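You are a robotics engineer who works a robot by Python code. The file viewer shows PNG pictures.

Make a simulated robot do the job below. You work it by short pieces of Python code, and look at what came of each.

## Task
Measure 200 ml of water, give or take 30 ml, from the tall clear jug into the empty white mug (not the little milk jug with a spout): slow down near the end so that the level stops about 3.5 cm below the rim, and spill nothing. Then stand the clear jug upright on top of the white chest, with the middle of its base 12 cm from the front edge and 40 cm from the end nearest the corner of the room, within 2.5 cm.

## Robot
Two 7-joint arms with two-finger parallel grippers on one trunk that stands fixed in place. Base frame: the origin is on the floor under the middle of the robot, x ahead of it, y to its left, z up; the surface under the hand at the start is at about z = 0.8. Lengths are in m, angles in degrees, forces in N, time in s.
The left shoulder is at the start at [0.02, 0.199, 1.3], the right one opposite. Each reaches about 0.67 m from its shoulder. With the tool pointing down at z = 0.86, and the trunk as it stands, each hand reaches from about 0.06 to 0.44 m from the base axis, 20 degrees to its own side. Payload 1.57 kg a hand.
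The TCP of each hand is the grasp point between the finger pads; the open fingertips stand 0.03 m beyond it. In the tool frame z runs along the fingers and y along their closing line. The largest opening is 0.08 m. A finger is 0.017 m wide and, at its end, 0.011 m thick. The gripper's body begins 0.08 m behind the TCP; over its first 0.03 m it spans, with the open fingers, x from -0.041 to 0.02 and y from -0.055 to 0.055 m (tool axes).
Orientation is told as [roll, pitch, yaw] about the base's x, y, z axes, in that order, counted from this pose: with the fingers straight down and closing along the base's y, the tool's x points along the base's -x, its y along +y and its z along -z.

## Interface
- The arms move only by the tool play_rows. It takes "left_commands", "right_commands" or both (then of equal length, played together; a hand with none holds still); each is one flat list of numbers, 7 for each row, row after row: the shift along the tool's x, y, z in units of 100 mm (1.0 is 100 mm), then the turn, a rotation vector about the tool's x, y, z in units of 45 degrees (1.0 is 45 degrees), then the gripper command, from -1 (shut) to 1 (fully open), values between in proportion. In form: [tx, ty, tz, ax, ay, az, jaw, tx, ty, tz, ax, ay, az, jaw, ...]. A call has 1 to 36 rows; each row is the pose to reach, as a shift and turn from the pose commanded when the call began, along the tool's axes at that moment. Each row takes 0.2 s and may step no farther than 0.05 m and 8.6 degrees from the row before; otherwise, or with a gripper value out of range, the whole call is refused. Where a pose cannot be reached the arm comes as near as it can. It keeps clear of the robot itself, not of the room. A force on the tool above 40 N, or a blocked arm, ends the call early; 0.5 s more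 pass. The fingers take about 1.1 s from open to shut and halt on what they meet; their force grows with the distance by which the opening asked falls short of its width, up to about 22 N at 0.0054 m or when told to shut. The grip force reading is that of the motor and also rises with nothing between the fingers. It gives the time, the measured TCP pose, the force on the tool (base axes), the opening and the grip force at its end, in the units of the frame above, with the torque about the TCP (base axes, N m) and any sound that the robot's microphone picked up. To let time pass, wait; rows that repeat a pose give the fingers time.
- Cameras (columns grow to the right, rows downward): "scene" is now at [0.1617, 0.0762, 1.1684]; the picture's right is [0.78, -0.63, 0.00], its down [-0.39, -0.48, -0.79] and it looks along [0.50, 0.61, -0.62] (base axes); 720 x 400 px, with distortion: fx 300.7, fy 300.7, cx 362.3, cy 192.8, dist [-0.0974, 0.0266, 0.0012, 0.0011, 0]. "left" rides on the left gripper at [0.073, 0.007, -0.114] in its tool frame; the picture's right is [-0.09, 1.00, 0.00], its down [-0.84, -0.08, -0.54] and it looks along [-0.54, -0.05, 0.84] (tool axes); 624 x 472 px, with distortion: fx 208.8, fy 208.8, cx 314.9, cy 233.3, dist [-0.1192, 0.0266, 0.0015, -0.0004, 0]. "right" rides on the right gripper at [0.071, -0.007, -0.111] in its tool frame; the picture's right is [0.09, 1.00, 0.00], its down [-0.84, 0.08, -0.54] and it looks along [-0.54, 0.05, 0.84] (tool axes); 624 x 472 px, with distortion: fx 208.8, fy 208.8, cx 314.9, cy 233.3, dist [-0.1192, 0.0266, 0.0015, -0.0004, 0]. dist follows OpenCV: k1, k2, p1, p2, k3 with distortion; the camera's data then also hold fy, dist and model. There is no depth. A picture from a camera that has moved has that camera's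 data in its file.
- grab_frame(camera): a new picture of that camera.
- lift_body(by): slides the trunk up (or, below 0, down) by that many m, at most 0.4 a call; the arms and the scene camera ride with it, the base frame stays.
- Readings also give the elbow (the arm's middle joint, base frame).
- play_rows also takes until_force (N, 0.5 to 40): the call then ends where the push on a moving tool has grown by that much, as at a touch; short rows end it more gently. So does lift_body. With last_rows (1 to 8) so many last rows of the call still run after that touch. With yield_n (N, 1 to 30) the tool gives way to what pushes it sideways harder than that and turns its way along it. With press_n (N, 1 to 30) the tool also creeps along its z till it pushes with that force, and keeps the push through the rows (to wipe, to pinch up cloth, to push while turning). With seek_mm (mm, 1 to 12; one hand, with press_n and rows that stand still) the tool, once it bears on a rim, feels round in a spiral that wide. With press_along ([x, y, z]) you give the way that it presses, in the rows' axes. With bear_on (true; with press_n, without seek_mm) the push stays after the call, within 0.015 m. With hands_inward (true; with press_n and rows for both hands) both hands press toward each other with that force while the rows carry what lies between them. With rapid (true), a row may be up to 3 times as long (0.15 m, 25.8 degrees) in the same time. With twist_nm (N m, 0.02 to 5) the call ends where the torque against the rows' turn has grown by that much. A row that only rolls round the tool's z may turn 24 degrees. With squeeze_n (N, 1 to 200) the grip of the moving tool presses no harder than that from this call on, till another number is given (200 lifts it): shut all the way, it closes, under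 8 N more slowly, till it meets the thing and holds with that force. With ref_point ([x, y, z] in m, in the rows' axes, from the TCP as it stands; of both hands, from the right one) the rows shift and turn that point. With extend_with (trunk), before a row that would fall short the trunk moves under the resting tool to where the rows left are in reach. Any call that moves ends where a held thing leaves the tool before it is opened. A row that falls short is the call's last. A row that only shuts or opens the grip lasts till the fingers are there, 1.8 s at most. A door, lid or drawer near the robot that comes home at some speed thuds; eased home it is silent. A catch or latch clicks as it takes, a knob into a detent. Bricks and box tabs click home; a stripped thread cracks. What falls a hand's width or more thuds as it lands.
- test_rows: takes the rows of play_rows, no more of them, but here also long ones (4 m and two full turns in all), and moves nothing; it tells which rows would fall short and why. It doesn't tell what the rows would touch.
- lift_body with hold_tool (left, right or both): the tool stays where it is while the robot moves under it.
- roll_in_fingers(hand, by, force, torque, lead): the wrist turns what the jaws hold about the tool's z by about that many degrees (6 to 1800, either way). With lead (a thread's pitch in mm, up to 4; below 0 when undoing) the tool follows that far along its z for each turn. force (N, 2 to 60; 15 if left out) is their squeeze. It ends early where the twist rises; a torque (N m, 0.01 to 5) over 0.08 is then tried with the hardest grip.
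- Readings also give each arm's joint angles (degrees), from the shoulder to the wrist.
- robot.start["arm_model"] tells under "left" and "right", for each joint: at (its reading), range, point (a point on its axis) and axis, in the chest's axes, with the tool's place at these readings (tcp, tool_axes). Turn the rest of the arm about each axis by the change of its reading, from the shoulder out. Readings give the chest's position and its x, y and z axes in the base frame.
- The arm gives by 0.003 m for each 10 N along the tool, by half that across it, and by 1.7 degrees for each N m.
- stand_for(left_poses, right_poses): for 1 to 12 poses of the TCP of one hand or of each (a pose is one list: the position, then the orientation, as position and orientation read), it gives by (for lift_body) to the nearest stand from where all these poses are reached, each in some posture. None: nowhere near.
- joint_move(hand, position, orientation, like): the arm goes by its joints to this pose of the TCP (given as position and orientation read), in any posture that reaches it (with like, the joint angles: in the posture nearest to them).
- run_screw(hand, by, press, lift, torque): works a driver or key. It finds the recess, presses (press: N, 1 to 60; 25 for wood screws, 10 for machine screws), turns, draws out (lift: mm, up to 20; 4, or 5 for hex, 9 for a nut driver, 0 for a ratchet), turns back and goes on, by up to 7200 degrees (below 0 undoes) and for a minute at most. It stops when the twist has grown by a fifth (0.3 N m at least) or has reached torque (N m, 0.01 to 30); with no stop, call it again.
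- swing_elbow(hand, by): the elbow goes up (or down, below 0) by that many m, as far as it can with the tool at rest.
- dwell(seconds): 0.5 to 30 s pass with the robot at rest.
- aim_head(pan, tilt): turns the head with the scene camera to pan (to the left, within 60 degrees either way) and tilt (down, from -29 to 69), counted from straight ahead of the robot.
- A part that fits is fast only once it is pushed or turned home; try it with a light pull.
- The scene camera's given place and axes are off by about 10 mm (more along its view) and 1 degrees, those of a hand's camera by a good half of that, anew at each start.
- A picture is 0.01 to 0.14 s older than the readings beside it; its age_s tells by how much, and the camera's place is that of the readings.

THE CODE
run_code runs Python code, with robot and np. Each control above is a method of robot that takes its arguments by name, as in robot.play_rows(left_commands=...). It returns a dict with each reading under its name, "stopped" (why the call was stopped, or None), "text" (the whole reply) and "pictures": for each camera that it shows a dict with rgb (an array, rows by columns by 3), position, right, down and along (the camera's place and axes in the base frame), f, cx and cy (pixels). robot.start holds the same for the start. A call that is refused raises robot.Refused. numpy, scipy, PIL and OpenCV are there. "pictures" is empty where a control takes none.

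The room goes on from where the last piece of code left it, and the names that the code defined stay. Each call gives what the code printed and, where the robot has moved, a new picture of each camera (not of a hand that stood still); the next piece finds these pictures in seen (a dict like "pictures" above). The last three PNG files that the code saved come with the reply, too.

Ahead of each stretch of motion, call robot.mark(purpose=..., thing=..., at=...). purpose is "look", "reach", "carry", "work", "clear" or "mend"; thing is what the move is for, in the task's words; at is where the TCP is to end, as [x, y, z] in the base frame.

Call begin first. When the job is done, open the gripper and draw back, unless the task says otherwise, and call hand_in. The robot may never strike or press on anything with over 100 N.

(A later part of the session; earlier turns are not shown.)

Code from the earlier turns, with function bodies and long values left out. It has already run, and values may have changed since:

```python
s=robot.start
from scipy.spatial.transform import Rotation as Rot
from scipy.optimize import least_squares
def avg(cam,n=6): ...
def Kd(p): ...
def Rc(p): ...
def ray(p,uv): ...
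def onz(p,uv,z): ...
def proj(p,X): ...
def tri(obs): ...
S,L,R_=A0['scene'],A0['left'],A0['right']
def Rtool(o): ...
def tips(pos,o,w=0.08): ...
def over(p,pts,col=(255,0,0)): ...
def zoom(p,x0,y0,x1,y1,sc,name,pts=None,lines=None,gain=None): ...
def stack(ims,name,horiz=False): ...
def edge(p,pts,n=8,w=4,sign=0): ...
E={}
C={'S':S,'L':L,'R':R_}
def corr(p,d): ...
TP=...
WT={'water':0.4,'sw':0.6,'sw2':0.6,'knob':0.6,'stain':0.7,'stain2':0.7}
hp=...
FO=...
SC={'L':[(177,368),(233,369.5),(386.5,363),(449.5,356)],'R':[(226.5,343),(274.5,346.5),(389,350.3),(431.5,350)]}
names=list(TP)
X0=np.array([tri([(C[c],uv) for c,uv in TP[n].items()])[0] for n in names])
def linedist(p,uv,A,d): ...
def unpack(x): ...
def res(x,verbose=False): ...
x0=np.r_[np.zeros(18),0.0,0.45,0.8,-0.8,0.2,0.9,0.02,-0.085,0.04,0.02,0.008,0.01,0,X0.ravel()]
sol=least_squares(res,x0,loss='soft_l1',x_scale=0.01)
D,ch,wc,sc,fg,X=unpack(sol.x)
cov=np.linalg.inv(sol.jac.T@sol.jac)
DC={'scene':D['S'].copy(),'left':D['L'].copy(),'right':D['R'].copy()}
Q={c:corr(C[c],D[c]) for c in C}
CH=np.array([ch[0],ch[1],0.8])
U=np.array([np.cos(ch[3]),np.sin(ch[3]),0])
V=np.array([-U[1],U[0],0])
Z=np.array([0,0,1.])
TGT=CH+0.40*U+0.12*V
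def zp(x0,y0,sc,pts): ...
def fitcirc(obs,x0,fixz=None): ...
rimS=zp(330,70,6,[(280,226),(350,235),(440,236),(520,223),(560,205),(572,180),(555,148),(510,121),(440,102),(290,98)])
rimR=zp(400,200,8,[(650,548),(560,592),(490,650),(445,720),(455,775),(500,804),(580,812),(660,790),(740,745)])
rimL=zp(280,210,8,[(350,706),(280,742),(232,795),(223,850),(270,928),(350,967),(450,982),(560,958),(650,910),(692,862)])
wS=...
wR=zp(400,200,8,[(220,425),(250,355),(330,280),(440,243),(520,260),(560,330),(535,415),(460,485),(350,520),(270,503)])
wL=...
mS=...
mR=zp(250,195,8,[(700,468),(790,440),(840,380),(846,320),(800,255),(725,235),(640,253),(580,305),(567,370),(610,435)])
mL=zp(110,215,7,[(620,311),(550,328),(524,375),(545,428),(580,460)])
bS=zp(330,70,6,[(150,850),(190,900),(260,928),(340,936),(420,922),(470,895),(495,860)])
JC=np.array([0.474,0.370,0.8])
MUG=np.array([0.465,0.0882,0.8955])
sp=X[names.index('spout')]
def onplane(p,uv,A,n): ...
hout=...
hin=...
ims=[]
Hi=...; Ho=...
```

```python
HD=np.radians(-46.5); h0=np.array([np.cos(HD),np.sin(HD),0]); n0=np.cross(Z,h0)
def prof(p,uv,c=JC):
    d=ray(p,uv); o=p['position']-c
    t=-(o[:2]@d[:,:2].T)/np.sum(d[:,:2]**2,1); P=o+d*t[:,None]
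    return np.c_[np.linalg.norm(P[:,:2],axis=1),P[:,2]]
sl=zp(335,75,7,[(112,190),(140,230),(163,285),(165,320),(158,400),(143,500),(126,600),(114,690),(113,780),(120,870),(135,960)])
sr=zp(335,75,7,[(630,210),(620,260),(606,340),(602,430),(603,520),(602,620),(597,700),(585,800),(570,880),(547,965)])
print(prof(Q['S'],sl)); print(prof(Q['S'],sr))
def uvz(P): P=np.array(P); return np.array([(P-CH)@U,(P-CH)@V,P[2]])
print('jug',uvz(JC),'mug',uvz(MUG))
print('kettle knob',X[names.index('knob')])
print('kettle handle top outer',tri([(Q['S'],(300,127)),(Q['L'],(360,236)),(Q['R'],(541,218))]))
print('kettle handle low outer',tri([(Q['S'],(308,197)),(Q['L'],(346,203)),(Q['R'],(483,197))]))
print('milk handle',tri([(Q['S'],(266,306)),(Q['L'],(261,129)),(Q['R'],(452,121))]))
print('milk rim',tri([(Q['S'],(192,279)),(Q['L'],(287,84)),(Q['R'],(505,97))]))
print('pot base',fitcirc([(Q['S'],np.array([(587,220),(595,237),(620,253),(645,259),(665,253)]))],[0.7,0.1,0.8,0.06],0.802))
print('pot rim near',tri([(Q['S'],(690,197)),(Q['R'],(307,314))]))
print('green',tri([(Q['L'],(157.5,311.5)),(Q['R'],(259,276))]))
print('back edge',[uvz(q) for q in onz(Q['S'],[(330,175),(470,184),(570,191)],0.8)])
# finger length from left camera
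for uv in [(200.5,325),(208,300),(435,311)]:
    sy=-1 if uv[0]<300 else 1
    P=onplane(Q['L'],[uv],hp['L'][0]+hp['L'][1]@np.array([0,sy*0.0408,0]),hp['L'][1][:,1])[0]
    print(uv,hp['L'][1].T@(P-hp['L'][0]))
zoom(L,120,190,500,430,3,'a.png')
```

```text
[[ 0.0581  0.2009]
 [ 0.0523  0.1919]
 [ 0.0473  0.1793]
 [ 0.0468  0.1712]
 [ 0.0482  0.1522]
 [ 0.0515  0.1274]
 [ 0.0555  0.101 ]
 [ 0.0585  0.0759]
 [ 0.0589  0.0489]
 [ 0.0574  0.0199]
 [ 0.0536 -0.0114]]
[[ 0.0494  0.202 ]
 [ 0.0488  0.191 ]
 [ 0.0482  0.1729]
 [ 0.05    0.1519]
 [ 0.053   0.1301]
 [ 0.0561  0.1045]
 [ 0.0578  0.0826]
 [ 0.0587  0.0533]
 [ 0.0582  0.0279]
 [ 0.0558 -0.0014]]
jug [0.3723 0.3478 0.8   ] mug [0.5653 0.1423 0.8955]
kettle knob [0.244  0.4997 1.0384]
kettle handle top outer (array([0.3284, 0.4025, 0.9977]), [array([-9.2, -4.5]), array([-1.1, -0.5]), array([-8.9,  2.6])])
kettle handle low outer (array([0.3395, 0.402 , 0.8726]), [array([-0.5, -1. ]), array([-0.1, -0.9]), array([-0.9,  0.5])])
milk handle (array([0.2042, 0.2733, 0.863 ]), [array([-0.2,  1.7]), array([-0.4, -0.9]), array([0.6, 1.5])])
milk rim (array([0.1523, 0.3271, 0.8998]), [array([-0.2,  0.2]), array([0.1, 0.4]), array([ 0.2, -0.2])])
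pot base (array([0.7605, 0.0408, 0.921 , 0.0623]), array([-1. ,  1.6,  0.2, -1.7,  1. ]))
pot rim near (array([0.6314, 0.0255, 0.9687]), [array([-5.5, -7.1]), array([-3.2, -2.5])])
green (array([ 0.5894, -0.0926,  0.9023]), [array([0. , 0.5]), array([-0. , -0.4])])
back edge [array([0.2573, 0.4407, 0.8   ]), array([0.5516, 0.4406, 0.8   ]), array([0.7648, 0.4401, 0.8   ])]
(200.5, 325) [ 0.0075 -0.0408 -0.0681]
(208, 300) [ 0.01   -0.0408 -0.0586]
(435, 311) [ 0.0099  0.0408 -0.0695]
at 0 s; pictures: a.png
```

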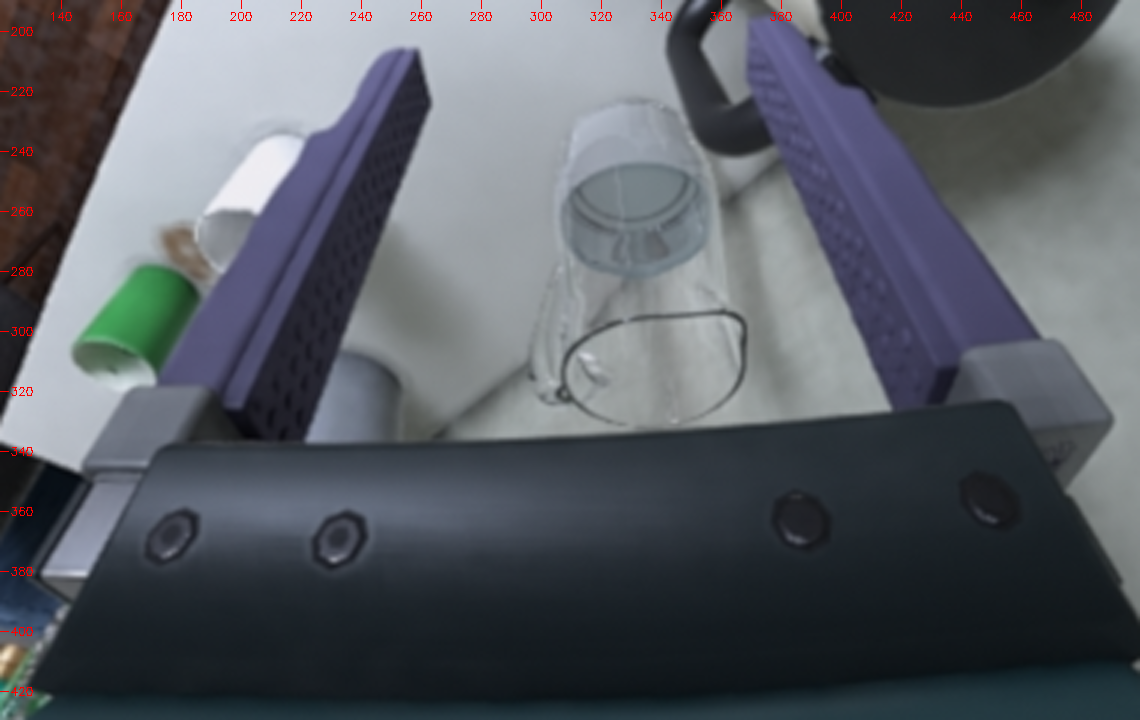

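```python
hs=np.array([0,0.004,0.02,0.05,0.08,0.10,0.13,0.152,0.172,0.19,0.209]); ro=np.array([0.052,0.055,0.0577,0.0588,0.058,0.056,0.052,0.049,0.0475,0.0483,0.050])
def Rout(h): return np.interp(h,hs,ro)
g=0.002
gr,gn,gh=np.meshgrid(np.arange(-0.065,0.065,g)+g/2,np.arange(-0.06,0.06,g)+g/2,np.arange(0.008,0.209,g)+g/2,indexing='ij')
rad=np.hypot(gr,gn); phi=np.arctan2(gn,-gr)
ins=rad<Rout(gh)-0.0042+np.clip((gh-0.178)/0.031,0,1)*0.014*np.clip(1-np.abs(phi)/0.7,0,1)
VR,VH=gr[ins],gh[ins]; dv=g**3*1e6
V0=(VH<0.0865).sum()*dv; print('V0',V0)
LIP=np.array([-0.061,0.207])
def up(th,r,h): t=np.radians(th); return r*np.sin(t)+h*np.cos(t)
def cap(th): return (up(th,VR,VH)<up(th,*LIP)).sum()*dv
for th in range(58,84,2): print(th,round(cap(th)),end='; ')
def com(th,Vv,mg=0.4):
    u=up(th,VR,VH); k=np.argsort(u)[:int(Vv/dv)]; mw=Vv/1000
    return (np.array([VR[k].mean(),VH[k].mean()])*mw+np.array([0.008,0.09])*mg)/(mw+mg),(mw+mg)*9.81
from scipy.interpolate import splprep,splev
cl=np.array([(0.048,0.178),(0.065,0.186),(0.077,0.184),(0.094,0.170),(0.1015,0.155),(0.104,0.137),(0.101,0.118),(0.094,0.098),(0.086,0.082),(0.077,0.071),(0.058,0.064)])
tck,_=splprep(cl.T,s=2e-6); HC=np.array(splev(np.linspace(0,1,200),tck)).T
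from scipy.optimize import linprog
def needmu(pts,tip,th,Vv,usetip=True):
    c,W=com(th,Vv); t=np.radians(th); F=W*np.array([np.sin(t),np.cos(t)])
    k=len(pts); dirs=np.array([(np.cos(a),np.sin(a)) for a in np.linspace(0,2*np.pi,16,endpoint=False)])
    lo,hi=0.05,3
    for _ in range(9):
        mu=(lo+hi)/2; cols=[]
        for p in pts:
            for d in dirs: cols.append([d[0],d[1],(p[0]-c[0])*d[1]-(p[1]-c[1])*d[0]])
        Aub=np.kron(np.eye(k),np.ones(16))
        if usetip:
            for sg in(-1,1): d=(-1,sg*mu*0.8); cols.append([d[0],d[1],(tip[0]-c[0])*d[1]-(tip[1]-c[1])*d[0]])
            Aub=np.c_[Aub,np.zeros((k,2))]
        r=linprog(np.zeros(len(cols)),A_ub=Aub,b_ub=np.full(k,44*mu/k),A_eq=np.array(cols).T,b_eq=[F[0],F[1],0])
        if r.status==0: hi=mu
        else: lo=mu
    return round(hi,2)
print()
for al in (35,45,50,55,62):
    for ht in (0.075,0.082,0.09,0.10,0.11):
        a=np.radians(al); e=np.array([np.cos(a),np.sin(a)]); nn=np.array([np.sin(a),-np.cos(a)])
        tip=np.array([Rout(ht),ht]); tc=tip+0.008*nn
        sv=(HC-tc)@e; wv=(HC-tc)@nn; m=(sv>0)&(sv<0.097)&(np.abs(wv)<0.0085)
        if m.sum()<2: continue
        pts=HC[m][np.linspace(0,m.sum()-1,8).astype(int)]
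        print(al,ht,'s',sv[m].min().round(3),sv[m].max().round(3),'h',pts[:,1].min().round(3),pts[:,1].max().round(3),'mu up',needmu(pts,tip,0,690),'notip',needmu(pts,tip,0,690,False),'68',needmu(pts,tip,68,690),'77',needmu(pts,tip,77,490))
```

```text
V0 709.92
58 857; 60 789; 62 715; 64 638; 66 560; 68 485; 70 412; 72 343; 74 277; 76 214; 78 160; 80 111; 82 68; 
35 0.075 s 0.001 0.047 h 0.065 0.102 mu up 0.82 notip 1.46 68 0.51 77 0.35
35 0.082 s 0.022 0.051 h 0.081 0.112 mu up 0.67 notip 2.31 68 0.39 77 0.25
35 0.09 s 0.034 0.055 h 0.096 0.122 mu up 0.6 notip 3 68 0.3 77 0.25
35 0.1 s 0.042 0.058 h 0.111 0.133 mu up 0.56 notip 3 68 0.29 77 0.57
35 0.11 s 0.048 0.06 h 0.124 0.144 mu up 0.54 notip 3 68 0.7 77 0.86
45 0.075 s 0.0 0.062 h 0.066 0.119 mu up 0.64 notip 1.18 68 0.38 77 0.25
45 0.082 s 0.033 0.065 h 0.094 0.128 mu up 0.52 notip 2.32 68 0.28 77 0.25
45 0.09 s 0.043 0.066 h 0.109 0.137 mu up 0.49 notip 3 68 0.3 77 0.51
45 0.1 s 0.049 0.066 h 0.123 0.147 mu up 0.47 notip 3 68 0.63 77 0.89
45 0.11 s 0.053 0.066 h 0.136 0.157 mu up 0.46 notip 3 68 1.1 77 1.19
50 0.075 s 0.001 0.07 h 0.067 0.129 mu up 0.53 notip 1.14 68 0.3 77 0.21
50 0.082 s 0.041 0.072 h 0.103 0.137 mu up 0.46 notip 2.44 68 0.25 77 0.38
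50 0.09 s 0.05 0.072 h 0.118 0.145 mu up 0.44 notip 3 68 0.48 77 0.71
50 0.1 s 0.055 0.071 h 0.132 0.154 mu up 0.43 notip 3 68 0.91 77 1.19
50 0.11 s 0.056 0.068 h 0.143 0.163 mu up 0.43 notip 3 68 1.32 77 1.39
55 0.075 s 0.0 0.079 h 0.067 0.14 mu up 0.44 notip 1.35 68 0.25 77 0.25
55 0.082 s 0.052 0.079 h 0.115 0.147 mu up 0.41 notip 2.69 68 0.42 77 0.6
55 0.09 s 0.057 0.078 h 0.127 0.154 mu up 0.4 notip 3 68 0.72 77 0.93
55 0.1 s 0.06 0.075 h 0.14 0.162 mu up 0.4 notip 3 68 1.23 77 1.46
55 0.11 s 0.06 0.071 h 0.15 0.168 mu up 0.4 notip 3 68 1.59 77 1.64
62 0.075 s 0.001 0.092 h 0.068 0.156 mu up 0.36 notip 1.42 68 0.36 77 0.43
62 0.082 s 0.067 0.089 h 0.133 0.16 mu up 0.36 notip 3 68 0.9 77 1.1
62 0.09 s 0.068 0.086 h 0.143 0.166 mu up 0.36 notip 3 68 1.23 77 1.42
62 0.1 s 0.068 0.08 h 0.152 0.171 mu up 0.36 notip 3 68 1.79 77 1.94
62 0.11 s 0.065 0.074 h 0.16 0.175 mu up 0.36 notip 3 68 2.07 77 2.1
at 0 s; pictures: none, as the robot has not moved
```

```python
AM=s['arm_model']['left']
def FK(q,cz=1.2995):
    R=np.eye(3); t=np.zeros(3); pts=[]
    for i in range(7):
        a=np.array(AM['axis'][i]); a=a/np.linalg.norm(a); p=np.array(AM['point'][i])
        pts.append(R@p+t+[0,0,cz])
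        Ri=Rot.from_rotvec(a*np.radians(q[i]-AM['at'][i])).as_matrix()
        t=R@(p-Ri@p)+t; R=R@Ri
    return R@np.array(AM['tcp'])+t+[0,0,cz],R@np.array(AM['tool_axes']).T,np.array(pts)
lo,hi=np.array(AM['range']).T
def IK(p,R,q0,cz=1.2995,w=0.0003):
    def r(q):
        P,Rr,_=FK(q,cz); return np.r_[(P-p)*100,Rot.from_matrix(R.T@Rr).as_rotvec()*20,(q-q0)*w,np.maximum(0,np.abs(q-(lo+hi)/2)-((hi-lo)/2-15))*0.002]
    so=least_squares(r,np.clip(q0,lo+1e-3,hi-1e-3),bounds=(lo,hi)); return so.x,np.linalg.norm(so.fun[:6])
def RT(g,a):
    g,a=np.radians([g,a]); z=np.array([np.cos(a)*np.cos(g),np.cos(a)*np.sin(g),-np.sin(a)]); y=np.array([-np.sin(g),np.cos(g),0]); return np.c_[np.cross(y,z),y,z]
def dirv(a): a=np.radians(a); return np.array([np.cos(a),np.sin(a),0])
print('max reach',max(np.linalg.norm(FK([0,87,5,e,90,0,0])[2][5]-[0.02,0.1989,1.2995]) for e in range(2,40)))
AL=52.; TCPJ=np.array([0.0828,0.0977])
def jugpose_lip(lip,g,th):
    t=np.radians(th); d=TCPJ-LIP; back=d[0]*np.cos(t)-d[1]*np.sin(t); upv=d[0]*np.sin(t)+d[1]*np.cos(t)
    return lip-back*dirv(g)+upv*Z,RT(g,AL+th)
def jugpose_base(c,g): return np.array(c)-TCPJ[0]*dirv(g)+TCPJ[1]*Z,RT(g,AL)
def rowsfor(p0,Rs,poses):
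    out=[]
    for p,R,j in poses: out+=list(Rs.T@(p-p0)/0.1)+list(Rot.from_matrix(Rs.T@R).as_rotvec()/np.radians(45))+[float(j)]
    return [float(v) for v in out]
CMD=[np.array(s['left_position']),Rtool(s['left_orientation'])]
for GP in (-30,-50,-70):
    bar=JC+0.104*h0+0.135*Z; Rp=RT(52,42); 
    seq=[('pre',bar-0.075*Rp[:,2],Rp,1.18),('pinch',bar-0.008*Rp[:,2],Rp,1.18),('grasp',*jugpose_base([0.452,0.348,0.8],67),1.18),
     ('lift',*jugpose_base([0.452,0.348,0.92],67),1.2995),('mid',*jugpose_base([0.44,0.26,0.9],(67+GP)/2),1.2995)]
    lip=MUG-0.012*dirv(GP)+0.02*Z
    seq+=[('t0',*jugpose_lip(lip-0.04*dirv(GP)+0.13*Z,GP,10),1.2995),('t40',*jugpose_lip(lip-0.01*dirv(GP)+0.07*Z,GP,40),1.2995),('t60',*jugpose_lip(lip,GP,60),1.2995),('t72',*jugpose_lip(lip,GP,72),1.2995),('place',*jugpose_base(TGT,-10),1.2995)]
    q=np.array(AM['at']); print('GP',GP)
    for n,p,R,cz in seq:
        q,e=IK(p,R,q,cz); pts=FK(q,cz)[2]; print(n,p.round(3),q.round(0),round(e,3),'elb',pts[3].round(2),'wr',pts[5].round(3))
    r=robot.test_rows(left_commands=rowsfor(*CMD,[(p+(1.2995-cz)*Z,R,0) for n,p,R,cz in seq])); print(r['text'])
```

```text
max reach 0.46305361406861184
GP -30
pre [0.511 0.251 0.985] [  60.   16.  -49.   71.    2. -101.   78.] 0.0 elb [0.23 0.25 1.08] wr [0.415 0.128 1.126]
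pinch [0.542 0.29  0.94 ] [ 61.  15. -50.  51.   2. -83.  78.] 0.0 elb [0.24 0.24 1.08] wr [0.446 0.167 1.081]
grasp [0.42  0.272 0.898] [  62.   33.  -75.   87.   33. -104.  114.] 0.0 elb [0.21 0.31 1.08] wr [0.369 0.153 1.063]
lift [0.42  0.272 1.018] [  68.   34.  -85.   87.   39. -101.  119.] 0.0 elb [0.22 0.31 1.22] wr [0.369 0.153 1.183]
mid [0.361 0.234 0.998] [ 64.  58. -96. 125.  22. -79. 100.] 0.0 elb [0.15 0.39 1.23] wr [0.239 0.193 1.163]
t0 [0.281 0.194 0.963] [  66.   72. -109.  132.   30.  -46.   53.] 0.0 elb [0.11 0.42 1.25] wr [0.195 0.244 1.148]
t40 [0.29  0.189 0.994] [  80.   51. -101.  115.   77.  -77.   36.] 0.0 elb [0.19 0.37 1.26] wr [0.296 0.186 1.204]
t60 [0.31  0.177 0.985] [  78.   29. -100.   82.   91.  -93.   23.] 0.0 elb [0.24 0.29 1.25] wr [0.378 0.138 1.18 ]
t72 [0.326 0.168 1.018] [  86.   13. -113.   56.  107. -101.   11.] 0.0 elb [0.26 0.23 1.27] wr [0.428 0.11  1.193]
place [0.251 0.204 0.898] [  42.   63. -111.  125.  -19.  -58.  100.] 0.0 elb [0.1 0.4 1.2] wr [0.123 0.226 1.063]
every row is in reach
GP -50
pre [0.511 0.251 0.985] [  60.   16.  -49.   71.    2. -101.   78.] 0.0 elb [0.23 0.25 1.08] wr [0.415 0.128 1.126]
pinch [0.542 0.29  0.94 ] [ 61.  15. -50.  51.   2. -83.  78.] 0.0 elb [0.24 0.24 1.08] wr [0.446 0.167 1.081]
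grasp [0.42  0.272 0.898] [  62.   33.  -75.   87.   33. -104.  114.] 0.0 elb [0.21 0.31 1.08] wr [0.369 0.153 1.063]
lift [0.42  0.272 1.018] [  68.   34.  -85.   87.   39. -101.  119.] 0.0 elb [0.22 0.31 1.22] wr [0.369 0.153 1.183]
mid [0.358 0.248 0.998] [ 63.  66. -97. 127.  21. -67.  89.] 0.0 elb [0.13 0.41 1.24] wr [0.23  0.229 1.163]
t0 [0.328 0.251 0.963] [ 60.  75. -92. 107.  82. -36. -20.] 0.0 elb [0.1  0.42 1.25] wr [0.265 0.327 1.148]
t40 [0.335 0.243 0.994] [ 78.  54. -96. 100.  80. -78.  -2.] 0.0 elb [0.18 0.38 1.26] wr [0.34  0.238 1.204]
t60 [0.35  0.225 0.985] [  78.   30. -100.   73.   83.  -94.   -4.] 0.0 elb [0.24 0.3  1.25] wr [0.401 0.165 1.18 ]
t72 [0.362 0.211 1.018] [  85.   12. -114.   51.   95. -101.  -12.] 0.0 elb [0.26 0.23 1.27] wr [0.437 0.121 1.193]
place [0.251 0.204 0.898] [  37.   64. -106.  125.  -18.  -57.   98.] 0.0 elb [0.09 0.4  1.19] wr [0.123 0.226 1.063]
every row is in reach
GP -70
pre [0.511 0.251 0.985] [  60.   16.  -49.   71.    2. -101.   78.] 0.0 elb [0.23 0.25 1.08] wr [0.415 0.128 1.126]
pinch [0.542 0.29  0.94 ] [ 61.  15. -50.  51.   2. -83.  78.] 0.0 elb [0.24 0.24 1.08] wr [0.446 0.167 1.081]
grasp [0.42  0.272 0.898] [  62.   33.  -75.   87.   33. -104.  114.] 0.0 elb [0.21 0.31 1.08] wr [0.369 0.153 1.063]
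lift [0.42  0.272 1.018] [  68.   34.  -85.   87.   39. -101.  119.] 0.0 elb [0.22 0.31 1.22] wr [0.369 0.153 1.183]
mid [0.357 0.262 0.998] [ 63.  74. -97. 126.  23. -52.  76.] 0.0 elb [0.1  0.42 1.26] wr [0.228 0.266 1.163]
t0 [0.392 0.288 0.963] [ 49.  56. -60.  67.  99. -65. -72.] 0.0 elb [0.14 0.38 1.21] wr [0.359 0.381 1.148]
t40 [0.396 0.278 0.994] [ 65.  45. -72.  75.  72. -87. -42.] 0.0 elb [0.19 0.35 1.23] wr [0.398 0.272 1.204]
t60 [0.404 0.256 0.985] [ 70.  25. -82.  58.  62. -97. -37.] 0.0 elb [0.24 0.28 1.23] wr [0.431 0.182 1.18 ]
t72 [0.41  0.239 1.018] [  79.   11.  -99.   41.   70. -102.  -38.] 0.0 elb [0.25 0.22 1.25] wr [0.45  0.129 1.193]
place [0.251 0.204 0.898] [ 21.  65. -87. 125. -17. -55.  89.] 0.0 elb [0.07 0.4  1.18] wr [0.123 0.226 1.063]
every row is in reach
at 0 s; pictures: scene
```

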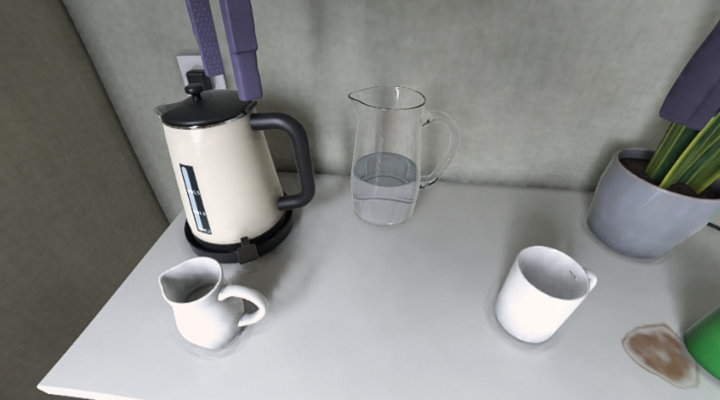

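```python
from scipy.spatial.transform import Slerp
LOG=[]
def show(r):
    LOG.append(r)
    print('t',r.get('clock'),'stop',r['stopped'],'pos',r['left_position'],'ori',r['left_orientation'],'F',r['left_contact_force'],'M',r['left_moment'],'w',r['left_width'],'gf',r['left_grasp_force'],'q',r['left_joint angles'],'chest',r['chest position'])
def ease(n): return 0.5-0.5*np.cos(np.pi*np.arange(1,n+1)/n)
def line(a,b,n,j0,j1=None):
    j1=j0 if j1 is None else j1
    sl_=Slerp([0,1],Rot.from_matrix([a[1],b[1]]))
    return [(a[0]+(b[0]-a[0])*u,sl_(min(u,1)).as_matrix(),j0+(j1-j0)*u) for u in ease(n)]
def steps(poses):
    P=[CMD]+[(p,R) for p,R,j in poses]
    return max(np.linalg.norm(b[0]-a[0]) for a,b in zip(P[:-1],P[1:])),max(np.degrees(Rot.from_matrix(a[1].T@b[1]).magnitude()) for a,b in zip(P[:-1],P[1:]))
def play(poses,**kw):
    global CMD
    r=robot.play_rows(left_commands=rowsfor(*CMD,poses),**kw); show(r)
    if r['stopped'] is None: CMD=[poses[-1][0].copy(),poses[-1][1].copy()]
    else: CMD=[np.array(r['left_position']),Rtool(r['left_orientation'])]; print(r['text'])
    return r
def lift(by,**kw):
    global CMD
    r=robot.lift_body(by=by,**kw); show(r)
    if 'hold_tool' not in kw: CMD=[CMD[0]+by*Z,CMD[1]]
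    return r
bar=JC+0.104*h0+0.133*Z; Rp=RT(52,42); pre=bar-0.08*Rp[:,2]
poses=line(CMD,(pre+0.12*Z,Rp),15,1,0); print(steps(poses))
t=robot.test_rows(left_commands=rowsfor(*CMD,poses)); print(t['text'])
if 'every row is in reach' in t['text']:
    robot.mark(purpose='reach',thing='handle of the clear jug',at=[float(v) for v in pre])
    r=play(poses); print(r['text'])
    if r['stopped'] is None and np.linalg.norm(np.array(r['left_position'])-CMD[0])<0.004: r=lift(-0.12)
```

```text
(np.float64(0.029301141051740538), np.float64(7.273029431625235))
left hand would fall short: row 7, 8, 9, 10, 11, 12, 13, 14, 15 (row 7: the arm would meet the robot's body; short by 0.027 m and 7.0 degrees; another posture of the arm reaches the last pose; with extend_with the robot looks for a place from which the rows are in reach)
at 0 s; pictures: scene
```

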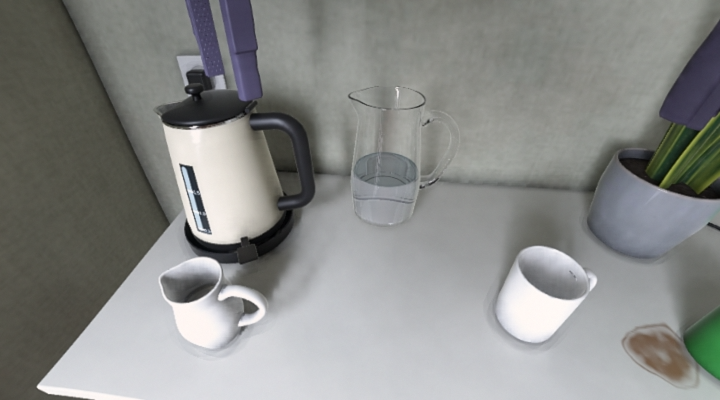

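```python
q=np.array(AM['at'])
for p,R,j in poses:
    q,e=IK(p,R,q); pts=FK(q)[2]; print(p.round(3),q.round(0),round(e,3),'elb',pts[3].round(2),'wr',pts[5].round(3))
from scipy.interpolate import PchipInterpolator
def GA(R):
    y=R[:,1]; g=np.degrees(np.arctan2(-y[0],y[1])); z=R[:,2]; return g,np.degrees(np.arctan2(-z[2],z@dirv(g)))
def path(wps,n,ts=None,us=None):
    # wps: rows of x,y,z,gamma,alpha,jaw
    W=np.array(wps,float); ts=np.linspace(0,1,len(W)) if ts is None else ts
    f=PchipInterpolator(ts,W,axis=0)
    return [(w[:3],RT(w[3],w[4]),float(np.clip(w[5],-1,1))) for w in f(np.clip(ease(n) if us is None else us,0,1))]
st=[*CMD[0],0,90,1]; en=[*(pre+0.12*Z),52,42,0]
for mid in ([0.42,0.32,1.11,10,65,0.5],[0.44,0.33,1.11,20,55,0.5],[0.42,0.30,1.11,5,50,0.5],[0.38,0.28,1.11,10,80,0.5]):
    ps=path([st,mid,en],18); print(mid,steps(ps),robot.test_rows(left_commands=rowsfor(*CMD,ps))['text'])
```

```text
[0.252 0.352 1.105] [  1.  88.   4. 120.  91. -95.  30.] 0.0 elb [0.05 0.44 1.29] wr [0.25  0.352 1.315]
[0.261 0.349 1.105] [ -9.  97.   8. 120.  94. -85.  33.] 0.0 elb [0.05 0.44 1.33] wr [0.253 0.346 1.315]
[0.274 0.343 1.105] [-16. 103.  12. 120.  94. -78.  38.] 0.0 elb [0.06 0.43 1.35] wr [0.259 0.335 1.315]
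[0.292 0.336 1.106] [-23. 109.  16. 120.  93. -71.  45.] 0.0 elb [0.08 0.42 1.37] wr [0.266 0.321 1.313]
[0.314 0.327 1.106] [-30. 115.  20. 120.  91. -66.  55.] 0.0 elb [0.1  0.41 1.38] wr [0.276 0.303 1.311]
[0.339 0.317 1.106] [-36. 122.  24. 119.  87. -61.  67.] 0.0 elb [0.12 0.4  1.4 ] wr [0.288 0.282 1.306]
[0.366 0.306 1.106] [-42. 129.  27. 116.  83. -59.  79.] 0.0 elb [0.14 0.38 1.4 ] wr [0.302 0.259 1.3  ]
[0.393 0.295 1.106] [-51. 133.  37. 112.  77. -64.  90.] 0.0 elb [0.17 0.36 1.39] wr [0.319 0.234 1.293]
[0.419 0.284 1.106] [-57. 139.  41. 107.  73. -66.  99.] 0.0 elb [0.19 0.34 1.39] wr [0.337 0.209 1.284]
[0.444 0.274 1.106] [-62. 145.  44. 100.  71. -69. 106.] 0.0 elb [0.21 0.32 1.38] wr [0.355 0.186 1.275]
[0.466 0.265 1.106] [-66. 147.  48.  96.  67. -71. 110.] 1.03 elb [0.22 0.31 1.37] wr [0.365 0.176 1.271]
[0.484 0.258 1.106] [-66. 147.  48.  96.  64. -70. 114.] 2.765 elb [0.22 0.31 1.37] wr [0.366 0.177 1.271]
[0.498 0.252 1.106] [-66. 147.  48.  95.  62. -69. 117.] 4.094 elb [0.22 0.31 1.37] wr [0.367 0.178 1.272]
[0.506 0.249 1.107] [-66. 147.  48.  95.  61. -69. 118.] 4.927 elb [0.22 0.31 1.37] wr [0.368 0.178 1.272]
[0.509 0.248 1.107] [-66. 147.  48.  95.  61. -69. 119.] 5.211 elb [0.22 0.31 1.37] wr [0.368 0.178 1.272]
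[0.42, 0.32, 1.11, 10, 65, 0.5] (np.float64(0.02690120528684919), np.float64(7.494414967608711)) left hand would fall short: row 8, 9, 10, 11, 12, 13, 14, 15, 16, 17, 18 (row 8: the arm would meet the robot's body; short by 0.007 m and 1.0 degrees; another posture of the arm reaches the last pose; with extend_with the robot looks for a place from which the rows are in reach)
[0.44, 0.33, 1.11, 20, 55, 0.5] (np.float64(0.029875323428483137), np.float64(6.32492244615573)) left hand would fall short: row 8, 9, 10, 11, 12, 13, 14, 15, 16, 17, 18 (row 8: the arm would meet the robot's body; short by 0.007 m and 2.0 degrees; another posture of the arm reaches the last pose; with extend_with the robot looks for a place from which the rows are in reach)
[0.42, 0.3, 1.11, 5, 50, 0.5] (np.float64(0.02756026936908525), np.float64(7.943722985219568)) left hand would fall short: row 10, 11, 12, 13, 14, 15, 16, 17, 18 (row 10: the arm would meet the robot's body; short by 0.018 m and 3.0 degrees; another posture of the arm reaches the last pose; with extend_with the robot looks for a place from which the rows are in reach)
[0.38, 0.28, 1.11, 10, 80, 0.5] (np.float64(0.024294124290984667), np.float64(9.067788835227876)) left hand would fall short: row 7, 8, 9, 10, 11, 12, 13, 14, 15, 16, 17, 18 (row 7: the arm would meet the robot's body; short by 0.023 m and 3.0 degrees; another posture of the arm reaches the last pose; with extend_with the robot looks for a place from which the rows are in reach)
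at 0 s; pictures: scene
```

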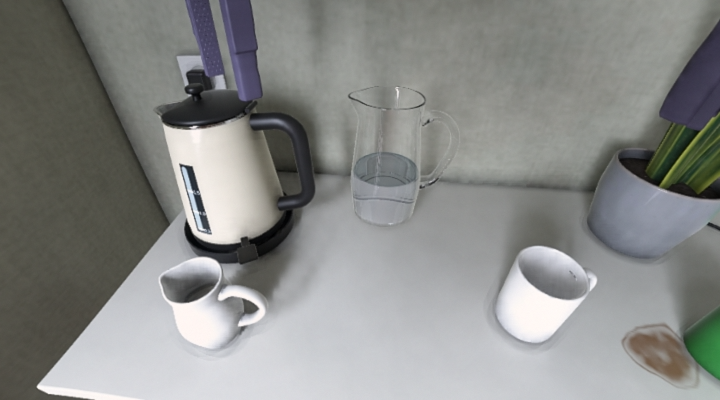

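```python
def T(ps): return robot.test_rows(left_commands=rowsfor(*CMD,ps))['text'][:170]
for dz in (0.12,0.11,0.09):
    for back in (0.075,0.08):
        print(dz,back,T([(bar-back*Rp[:,2]+dz*Z,Rp,0)]))
for n in (2,4,8): print(n,T(line(CMD,(pre+0.12*Z,Rp),n,1,0)))
for mid in ([0.40,0.33,1.08,0,40,0.5],[0.36,0.30,1.07,0,50,0.5],[0.45,0.28,1.09,-10,40,0.5],[0.36,0.33,1.09,30,50,0.5],[0.34,0.33,1.10,45,70,0.5]):
    ps=path([st,mid,en],20); print(mid,T(ps))
qa=np.array(AM['at']); qb,e=IK(pre+0.12*Z,Rp,np.array([60,25,-55,71,5,-101,78.])); print(qb,e)
for u in np.linspace(0,1,11):
    p,R,pts=FK(qa+(qb-qa)*u); print(p.round(3),'tip',(p+0.03*R[:,2]).round(3),'elb',pts[3].round(2),'wr',pts[5].round(3))
```

```text
0.12 0.075 every row is in reach
0.12 0.08 every row is in reach
0.11 0.075 every row is in reach
0.11 0.08 every row is in reach
0.09 0.075 every row is in reach
0.09 0.08 every row is in reach
2 every row is in reach
4 left hand would fall short: row 2, 3, 4 (row 2: the arm would meet the robot's body; short by 0.039 m and 9.0 degrees; another posture of the arm reaches the last pose; w
8 left hand would fall short: row 4, 5, 6, 7, 8 (row 4: the arm would meet the robot's body; short by 0.036 m and 9.0 degrees; another posture of the arm reaches the last p
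[0.4, 0.33, 1.08, 0, 40, 0.5] every row is in reach
[0.36, 0.3, 1.07, 0, 50, 0.5] every row is in reach
[0.45, 0.28, 1.09, -10, 40, 0.5] left hand would fall short: row 10, 11, 12, 13, 14, 15, 16, 17, 18, 19, 20 (row 10: the arm would meet the robot's body; short by 0.007 m and 1.0 degrees; another posture
[0.36, 0.33, 1.09, 30, 50, 0.5] every row is in reach
[0.34, 0.33, 1.1, 45, 70, 0.5] left hand would fall short: row 11, 12, 13, 14, 15, 16, 17, 18, 19, 20 (row 11: the arm would meet the robot's body; short by 0.019 m and 4.0 degrees; another posture of 
[  63.9328   18.6238  -56.6012   71.9473    8.9532 -101.9024   82.7481] 2.4458864745274907e-05
[0.25  0.353 1.106] tip [0.25  0.353 1.076] elb [0.05 0.44 1.29] wr [0.25  0.353 1.316]
[0.27  0.368 1.086] tip [0.272 0.368 1.056] elb [0.05 0.43 1.26] wr [0.26  0.367 1.296]
[0.29  0.375 1.065] tip [0.293 0.376 1.035] elb [0.06 0.43 1.24] wr [0.273 0.371 1.274]
[0.312 0.376 1.045] tip [0.315 0.377 1.015] elb [0.08 0.42 1.21] wr [0.29  0.366 1.254]
[0.335 0.369 1.028] tip [0.339 0.372 0.998] elb [0.1 0.4 1.2] wr [0.311 0.352 1.235]
[0.361 0.357 1.016] tip [0.365 0.361 0.986] elb [0.12 0.38 1.18] wr [0.333 0.328 1.222]
[0.39  0.34  1.012] tip [0.394 0.346 0.983] elb [0.15 0.36 1.18] wr [0.356 0.297 1.215]
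[0.42  0.32  1.018] tip [0.426 0.329 0.99 ] elb [0.17 0.34 1.18] wr [0.377 0.259 1.214]
[0.451 0.298 1.035] tip [0.459 0.31  1.009] elb [0.2  0.31 1.18] wr [0.394 0.217 1.22 ]
[0.481 0.274 1.064] tip [0.492 0.289 1.04 ] elb [0.22 0.28 1.19] wr [0.407 0.171 1.231]
[0.509 0.248 1.107] tip [0.523 0.265 1.086] elb [0.24 0.25 1.21] wr [0.413 0.125 1.247]
at 0 s; pictures: scene
```

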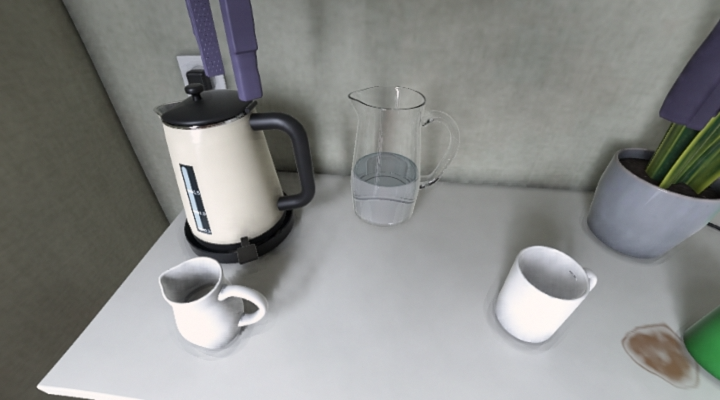

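```python
def simturn(pts,mu=0.45,rho=0.047,Ts=0.06,W=11.5):
    c=JC[:2].copy(); psi=HD; out=[]
    for a,b in zip(pts[:-1],pts[1:]):
        d=(b-a)[:2]; e=np.array([np.cos(psi),np.sin(psi)]); t=np.array([-e[1],e[0]]); L_=0.104
        def f(w):
            v=d-w*L_*t; return mu*W*np.sqrt(v@v+(rho*w)**2)+Ts*abs(w)
        ws=np.linspace(-1,1,2001)*np.linalg.norm(d)*12; w=ws[np.argmin([f(w) for w in ws])]
        psi+=w; c=b[:2]-L_*np.array([np.cos(psi),np.sin(psi)])
    return c.round(3),round(np.degrees(psi),1)
def arc(u,sweep=68,shift=np.array([-0.018,-0.028,0])):
    return JC+shift*u+0.104*dirv(-46.5-sweep*u)+0.133*Z
pts=[arc(u) for u in np.linspace(0,1,40)]; print(pts[-1])
for kw in ({},{'Ts':0},{'Ts':0.12},{'rho':0.036},{'mu':0.3,'Ts':0.1},{'mu':0.8}): print(kw,simturn(pts,**kw))
mid=[0.36,0.305,1.08,14,50,0.5]
ps=path([st,mid,en],18); print(steps(ps),T(ps))
chain=path([st,mid,en],13)
up12=0.12*Z
chain+=[(bar-0.008*Rp[:,2]+up12,Rp,0)]
for u in (0.25,0.5,0.75,1): R=RT(52+13*u,42+10*u); chain.append((arc(u)-0.008*R[:,2]+up12,R,0))
p,R=jugpose_base([0.455,0.342,0.92],66); chain.append((p,R,0))
GP=-40; lip=MUG-0.012*dirv(GP)+0.02*Z
w1=[*p,66,52,0]; pm,_=jugpose_base([0.43,0.24,0.9],15); p4,_=jugpose_lip(lip-0.02*dirv(GP)+0.08*Z,GP,35); p6,_=jugpose_lip(lip,GP,60)
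chain+=path([w1,[*pm,15,57,0],[*p4,GP,87,0],[*p6,GP,112,0]],10,us=np.arange(1,11)/10)
chain.append((*jugpose_lip(lip,GP,72),0)); chain.append((*jugpose_lip(lip+0.06*Z,GP,40),0)); chain.append((*jugpose_base(TGT+0.05*Z,-15),0));chain.append((*jugpose_base(TGT,-10),0))
print(len(chain),robot.test_rows(left_commands=rowsfor(*CMD,chain))['text'])
```

```text
[0.4129 0.2474 0.933 ]
{} (array([0.448, 0.345]), np.float64(-109.8))
{'Ts': 0} (array([0.453, 0.343]), np.float64(-112.7))
{'Ts': 0.12} (array([0.443, 0.347]), np.float64(-106.8))
{'rho': 0.036} (array([0.456, 0.342]), np.float64(-114.6))
{'mu': 0.3, 'Ts': 0.1} (array([0.44 , 0.348]), np.float64(-105.2))
{'mu': 0.8} (array([0.45 , 0.344]), np.float64(-111.1))
(np.float64(0.02531341538017894), np.float64(6.794531090734929)) every row is in reach
33 every row is in reach
at 0 s; pictures: scene
```

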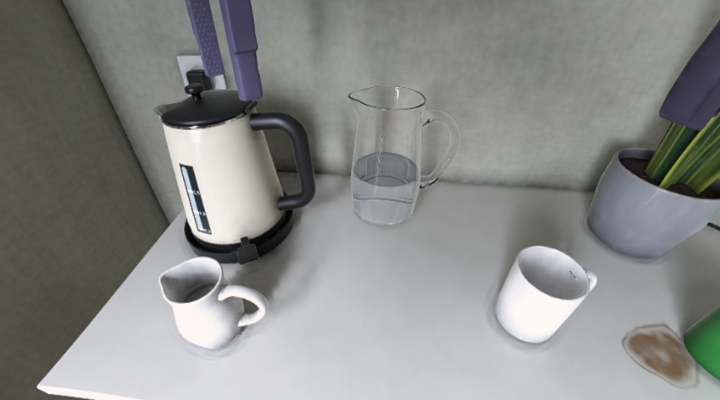

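```python
robot.mark(purpose='reach',thing='handle of the clear jug',at=[float(v) for v in pre])
r=play(ps); print(r['text'])
if r['stopped'] is None and np.linalg.norm(np.array(r['left_position'])-CMD[0])<0.004:
    Shi=r['pictures'].get('scene'); r=lift(-0.12); print(CMD[0])
```

```text
t 3.9 stop None pos [0.51, 0.2473, 1.1064] ori [0.4, -48.0, 51.8] F [0.7, -0.3, -1.7] M [0.01, 0.02, 0.01] w 0.04 gf 0.0 q [55.4, 10.6, -37.8, 71.4, -9.8, -101.6, 70.3] chest [0.0004, 0.0007, 1.2995]
clock: 3.9
left_position: [0.51, 0.2473, 1.1064]
left_orientation: [0.4, -48.0, 51.8]
left_contact_force: [0.7, -0.3, -1.7]
left_moment: [0.01, 0.02, 0.01]
left_width: 0.04
left_grasp_force: 0.0
left_joint angles: [55.4, 10.6, -37.8, 71.4, -9.8, -101.6, 70.3]
left_elbow: [0.2289, 0.2256, 1.1826]
right_position: [0.2936, 0.0246, 1.1579]
right_orientation: [0.0, 0.0, 0.1]
right_contact_force: [0.8, -0.3, 0.4]
right_moment: [0.01, 0.0, 0.02]
right_width: 0.08
right_grasp_force: 0.1
right_joint angles: [85.7, 1.7, -68.9, 91.1, 85.8, -111.0, 87.7]
right_elbow: [0.258, -0.1822, 1.2901]
left joints allow a turn about the tool's z of: [280.0, -120.0]
trunk travel left (down, up): [-0.675, 0.565]
chest position: [0.0004, 0.0007, 1.2995]
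chest axes: [[1.0, 0.0, 0.0], [0.0, 1.0, 0.0], [0.0, 0.0, 1.0]]
head pan, tilt: [50.9, 38.2]
t 6.1 stop None pos [0.51, 0.2467, 0.9859] ori [0.1, -48.0, 51.7] F [-0.3, 1.0, 0.5] M [-0.03, 0.01, 0.02] w 0.04 gf 0.0 q [55.8, 11.2, -38.8, 71.5, -8.8, -101.6, 70.9] chest [-0.0012, 0.0003, 1.181]
[0.509  0.2477 0.9865]
at 6 s; pictures: scene, right, left
```

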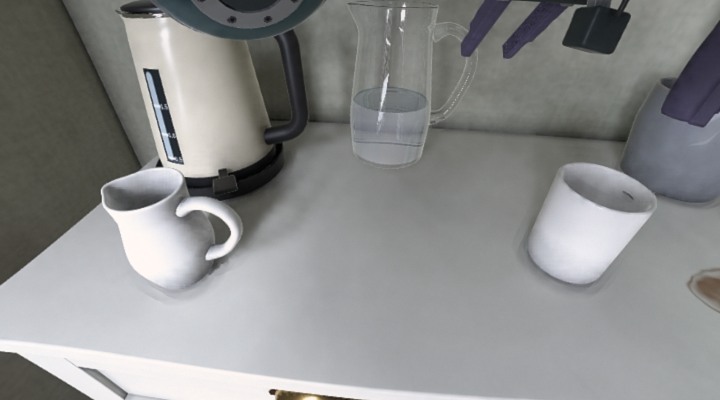

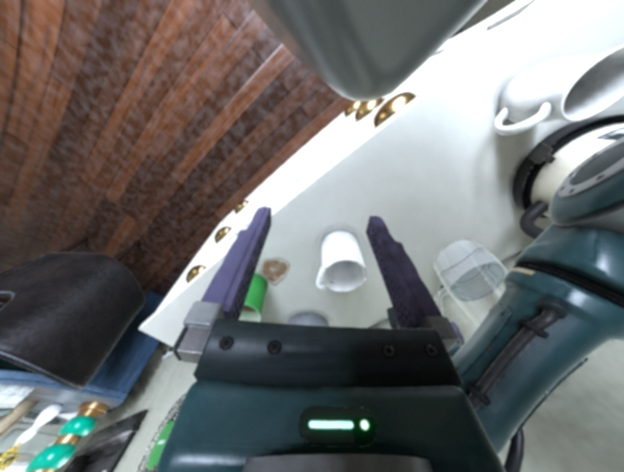

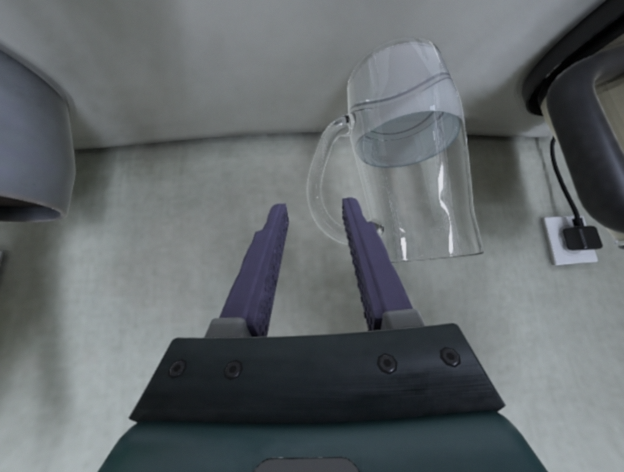

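```python
def cam(name,n=5): return corr(avg(name,n),DC[name])
def jugmodel(c,psi,th=0,Rj=None):
    e=dirv(psi); nn=np.cross(Z,e); B=np.c_[e,nn,Z] if Rj is None else Rj
    a=np.linspace(0,2*np.pi,61)
    def ring(r,h): return np.c_[r*np.cos(a),r*np.sin(a),np.full(len(a),h)]
    rr=0.0492+0.0126*np.clip(1-np.abs(a-np.pi)/0.7,0,1)**1.3
    rim=np.c_[rr*np.cos(a),rr*np.sin(a),0.2094-0.002*np.clip(1-np.abs(a-np.pi)/0.7,0,1)]
    hc=np.c_[HC[:,0],np.zeros(len(HC)),HC[:,1]]
    return [np.array(c)+m@B.T for m in (rim,hc,ring(0.0545,0.002),ring(0.0533,0.0865))]
S1,L1=cam('scene'),cam('left')
zoom(L1,270,25,500,275,4,'a.png',lines=[proj(L1,m) for m in jugmodel(JC,-46.5)],gain=(60,190))
zoom(S1,330,0,650,180,4,'b.png',lines=[proj(S1,m) for m in jugmodel(JC,-46.5)],pts=proj(S1,tips(r['left_position'],r['left_orientation'],0.04)))
```

```text
at 6 s; pictures: a.png, b.png
```

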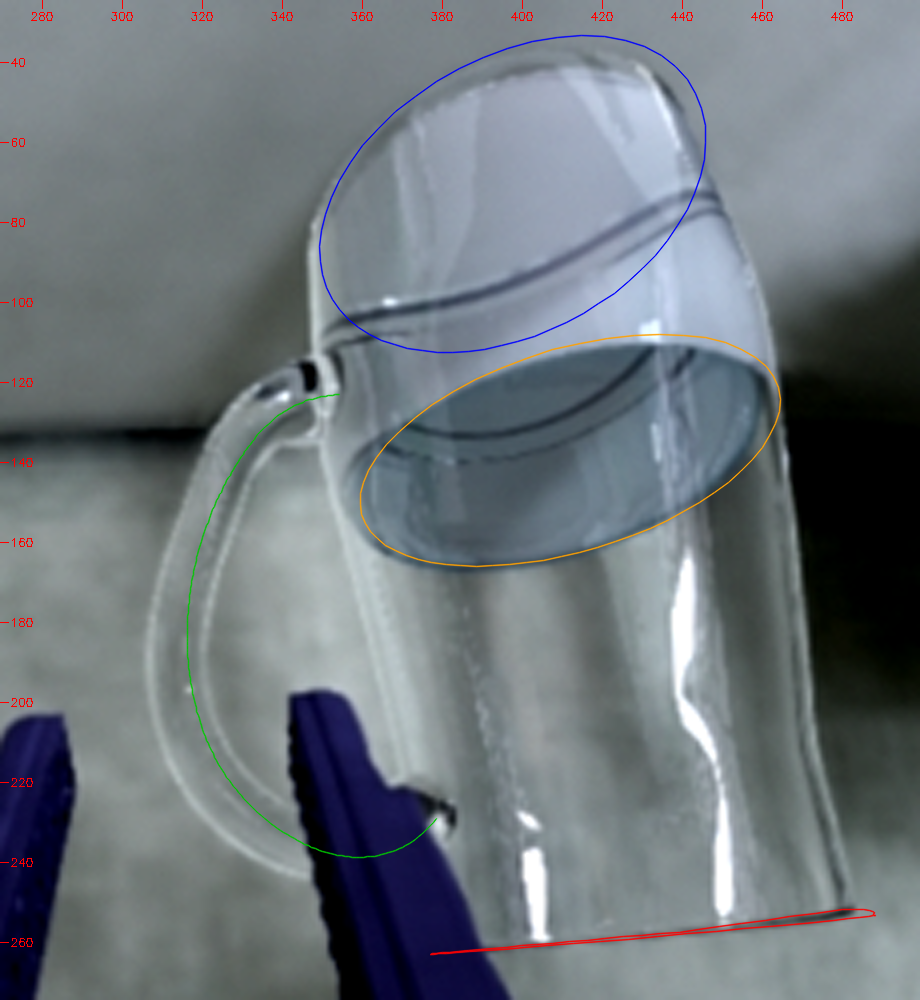

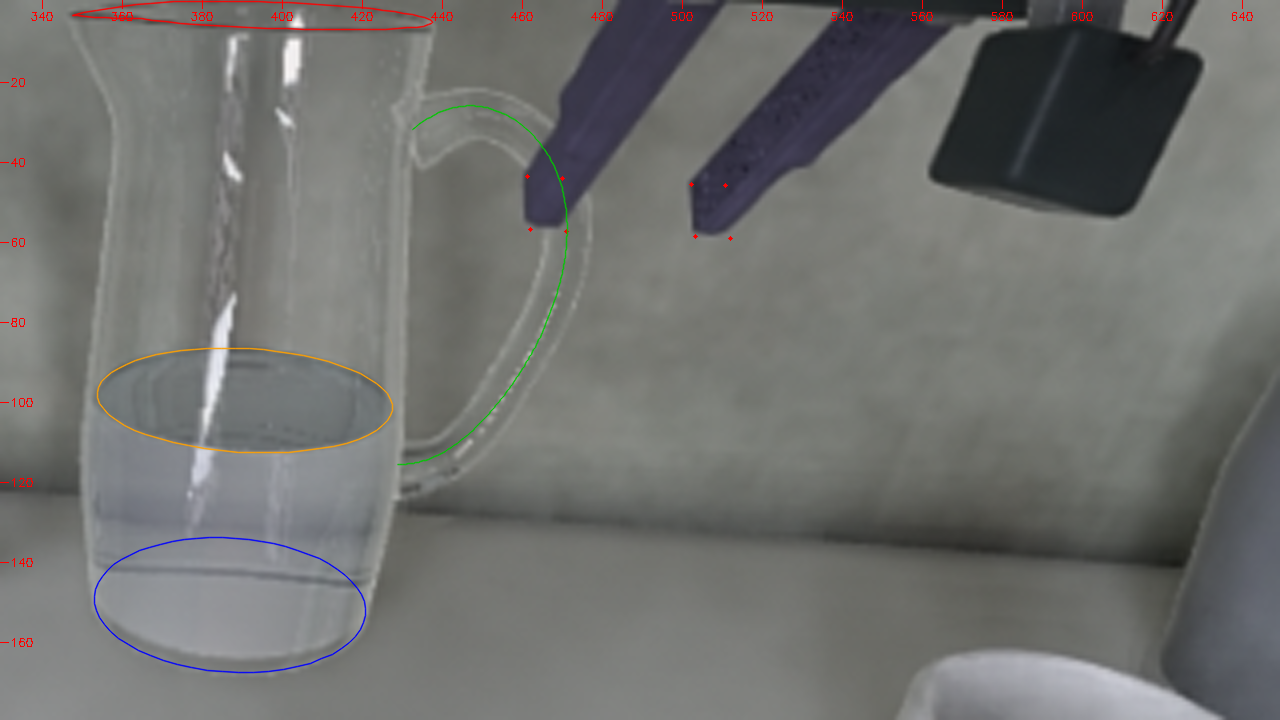

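```python
JC=JC+0.0015*h0
bar=JC+0.1045*h0+0.133*Z
pin=bar-0.003*Rp[:,2]
ps=line(CMD,(pin,Rp),7,0); ps+=[(pin,Rp,-1)]
print(T(ps))
robot.mark(purpose='reach',thing='handle of the clear jug',at=[float(v) for v in pin])
r=play(ps,squeeze_n=7)
```

```text
every row is in reach
t 10.1 stop None pos [0.5449, 0.2925, 0.9346] ori [1.2, -48.1, 51.2] F [-3.8, 1.5, 1.8] M [0.13, 0.18, 0.13] w 0.0192 gf 6.3 q [59.1, 9.7, -38.0, 45.7, -8.9, -79.9, 72.4] chest [-0.0017, 0.0006, 1.181]
at 10 s; pictures: scene, left
```

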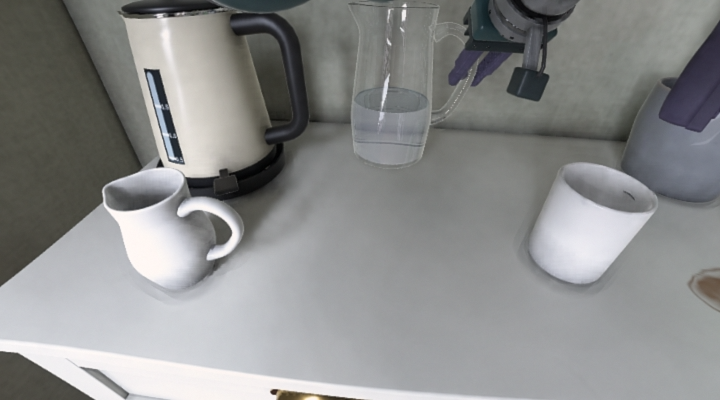

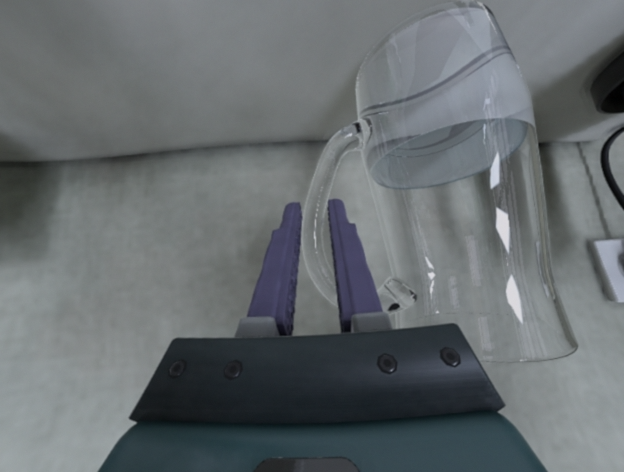

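```python
L2=cam('left'); S2=cam('scene')
zoom(L2,240,100,440,345,4,'a.png',gain=(40,170))
zoom(S2,340,0,560,180,5,'b.png',lines=[proj(S2,m) for m in jugmodel(JC,-46.5)])
g_=robot.grab_frame(camera='scene'); print(g_['text'])
```

```text
taken
at 10 s; pictures: a.png, b.png
```

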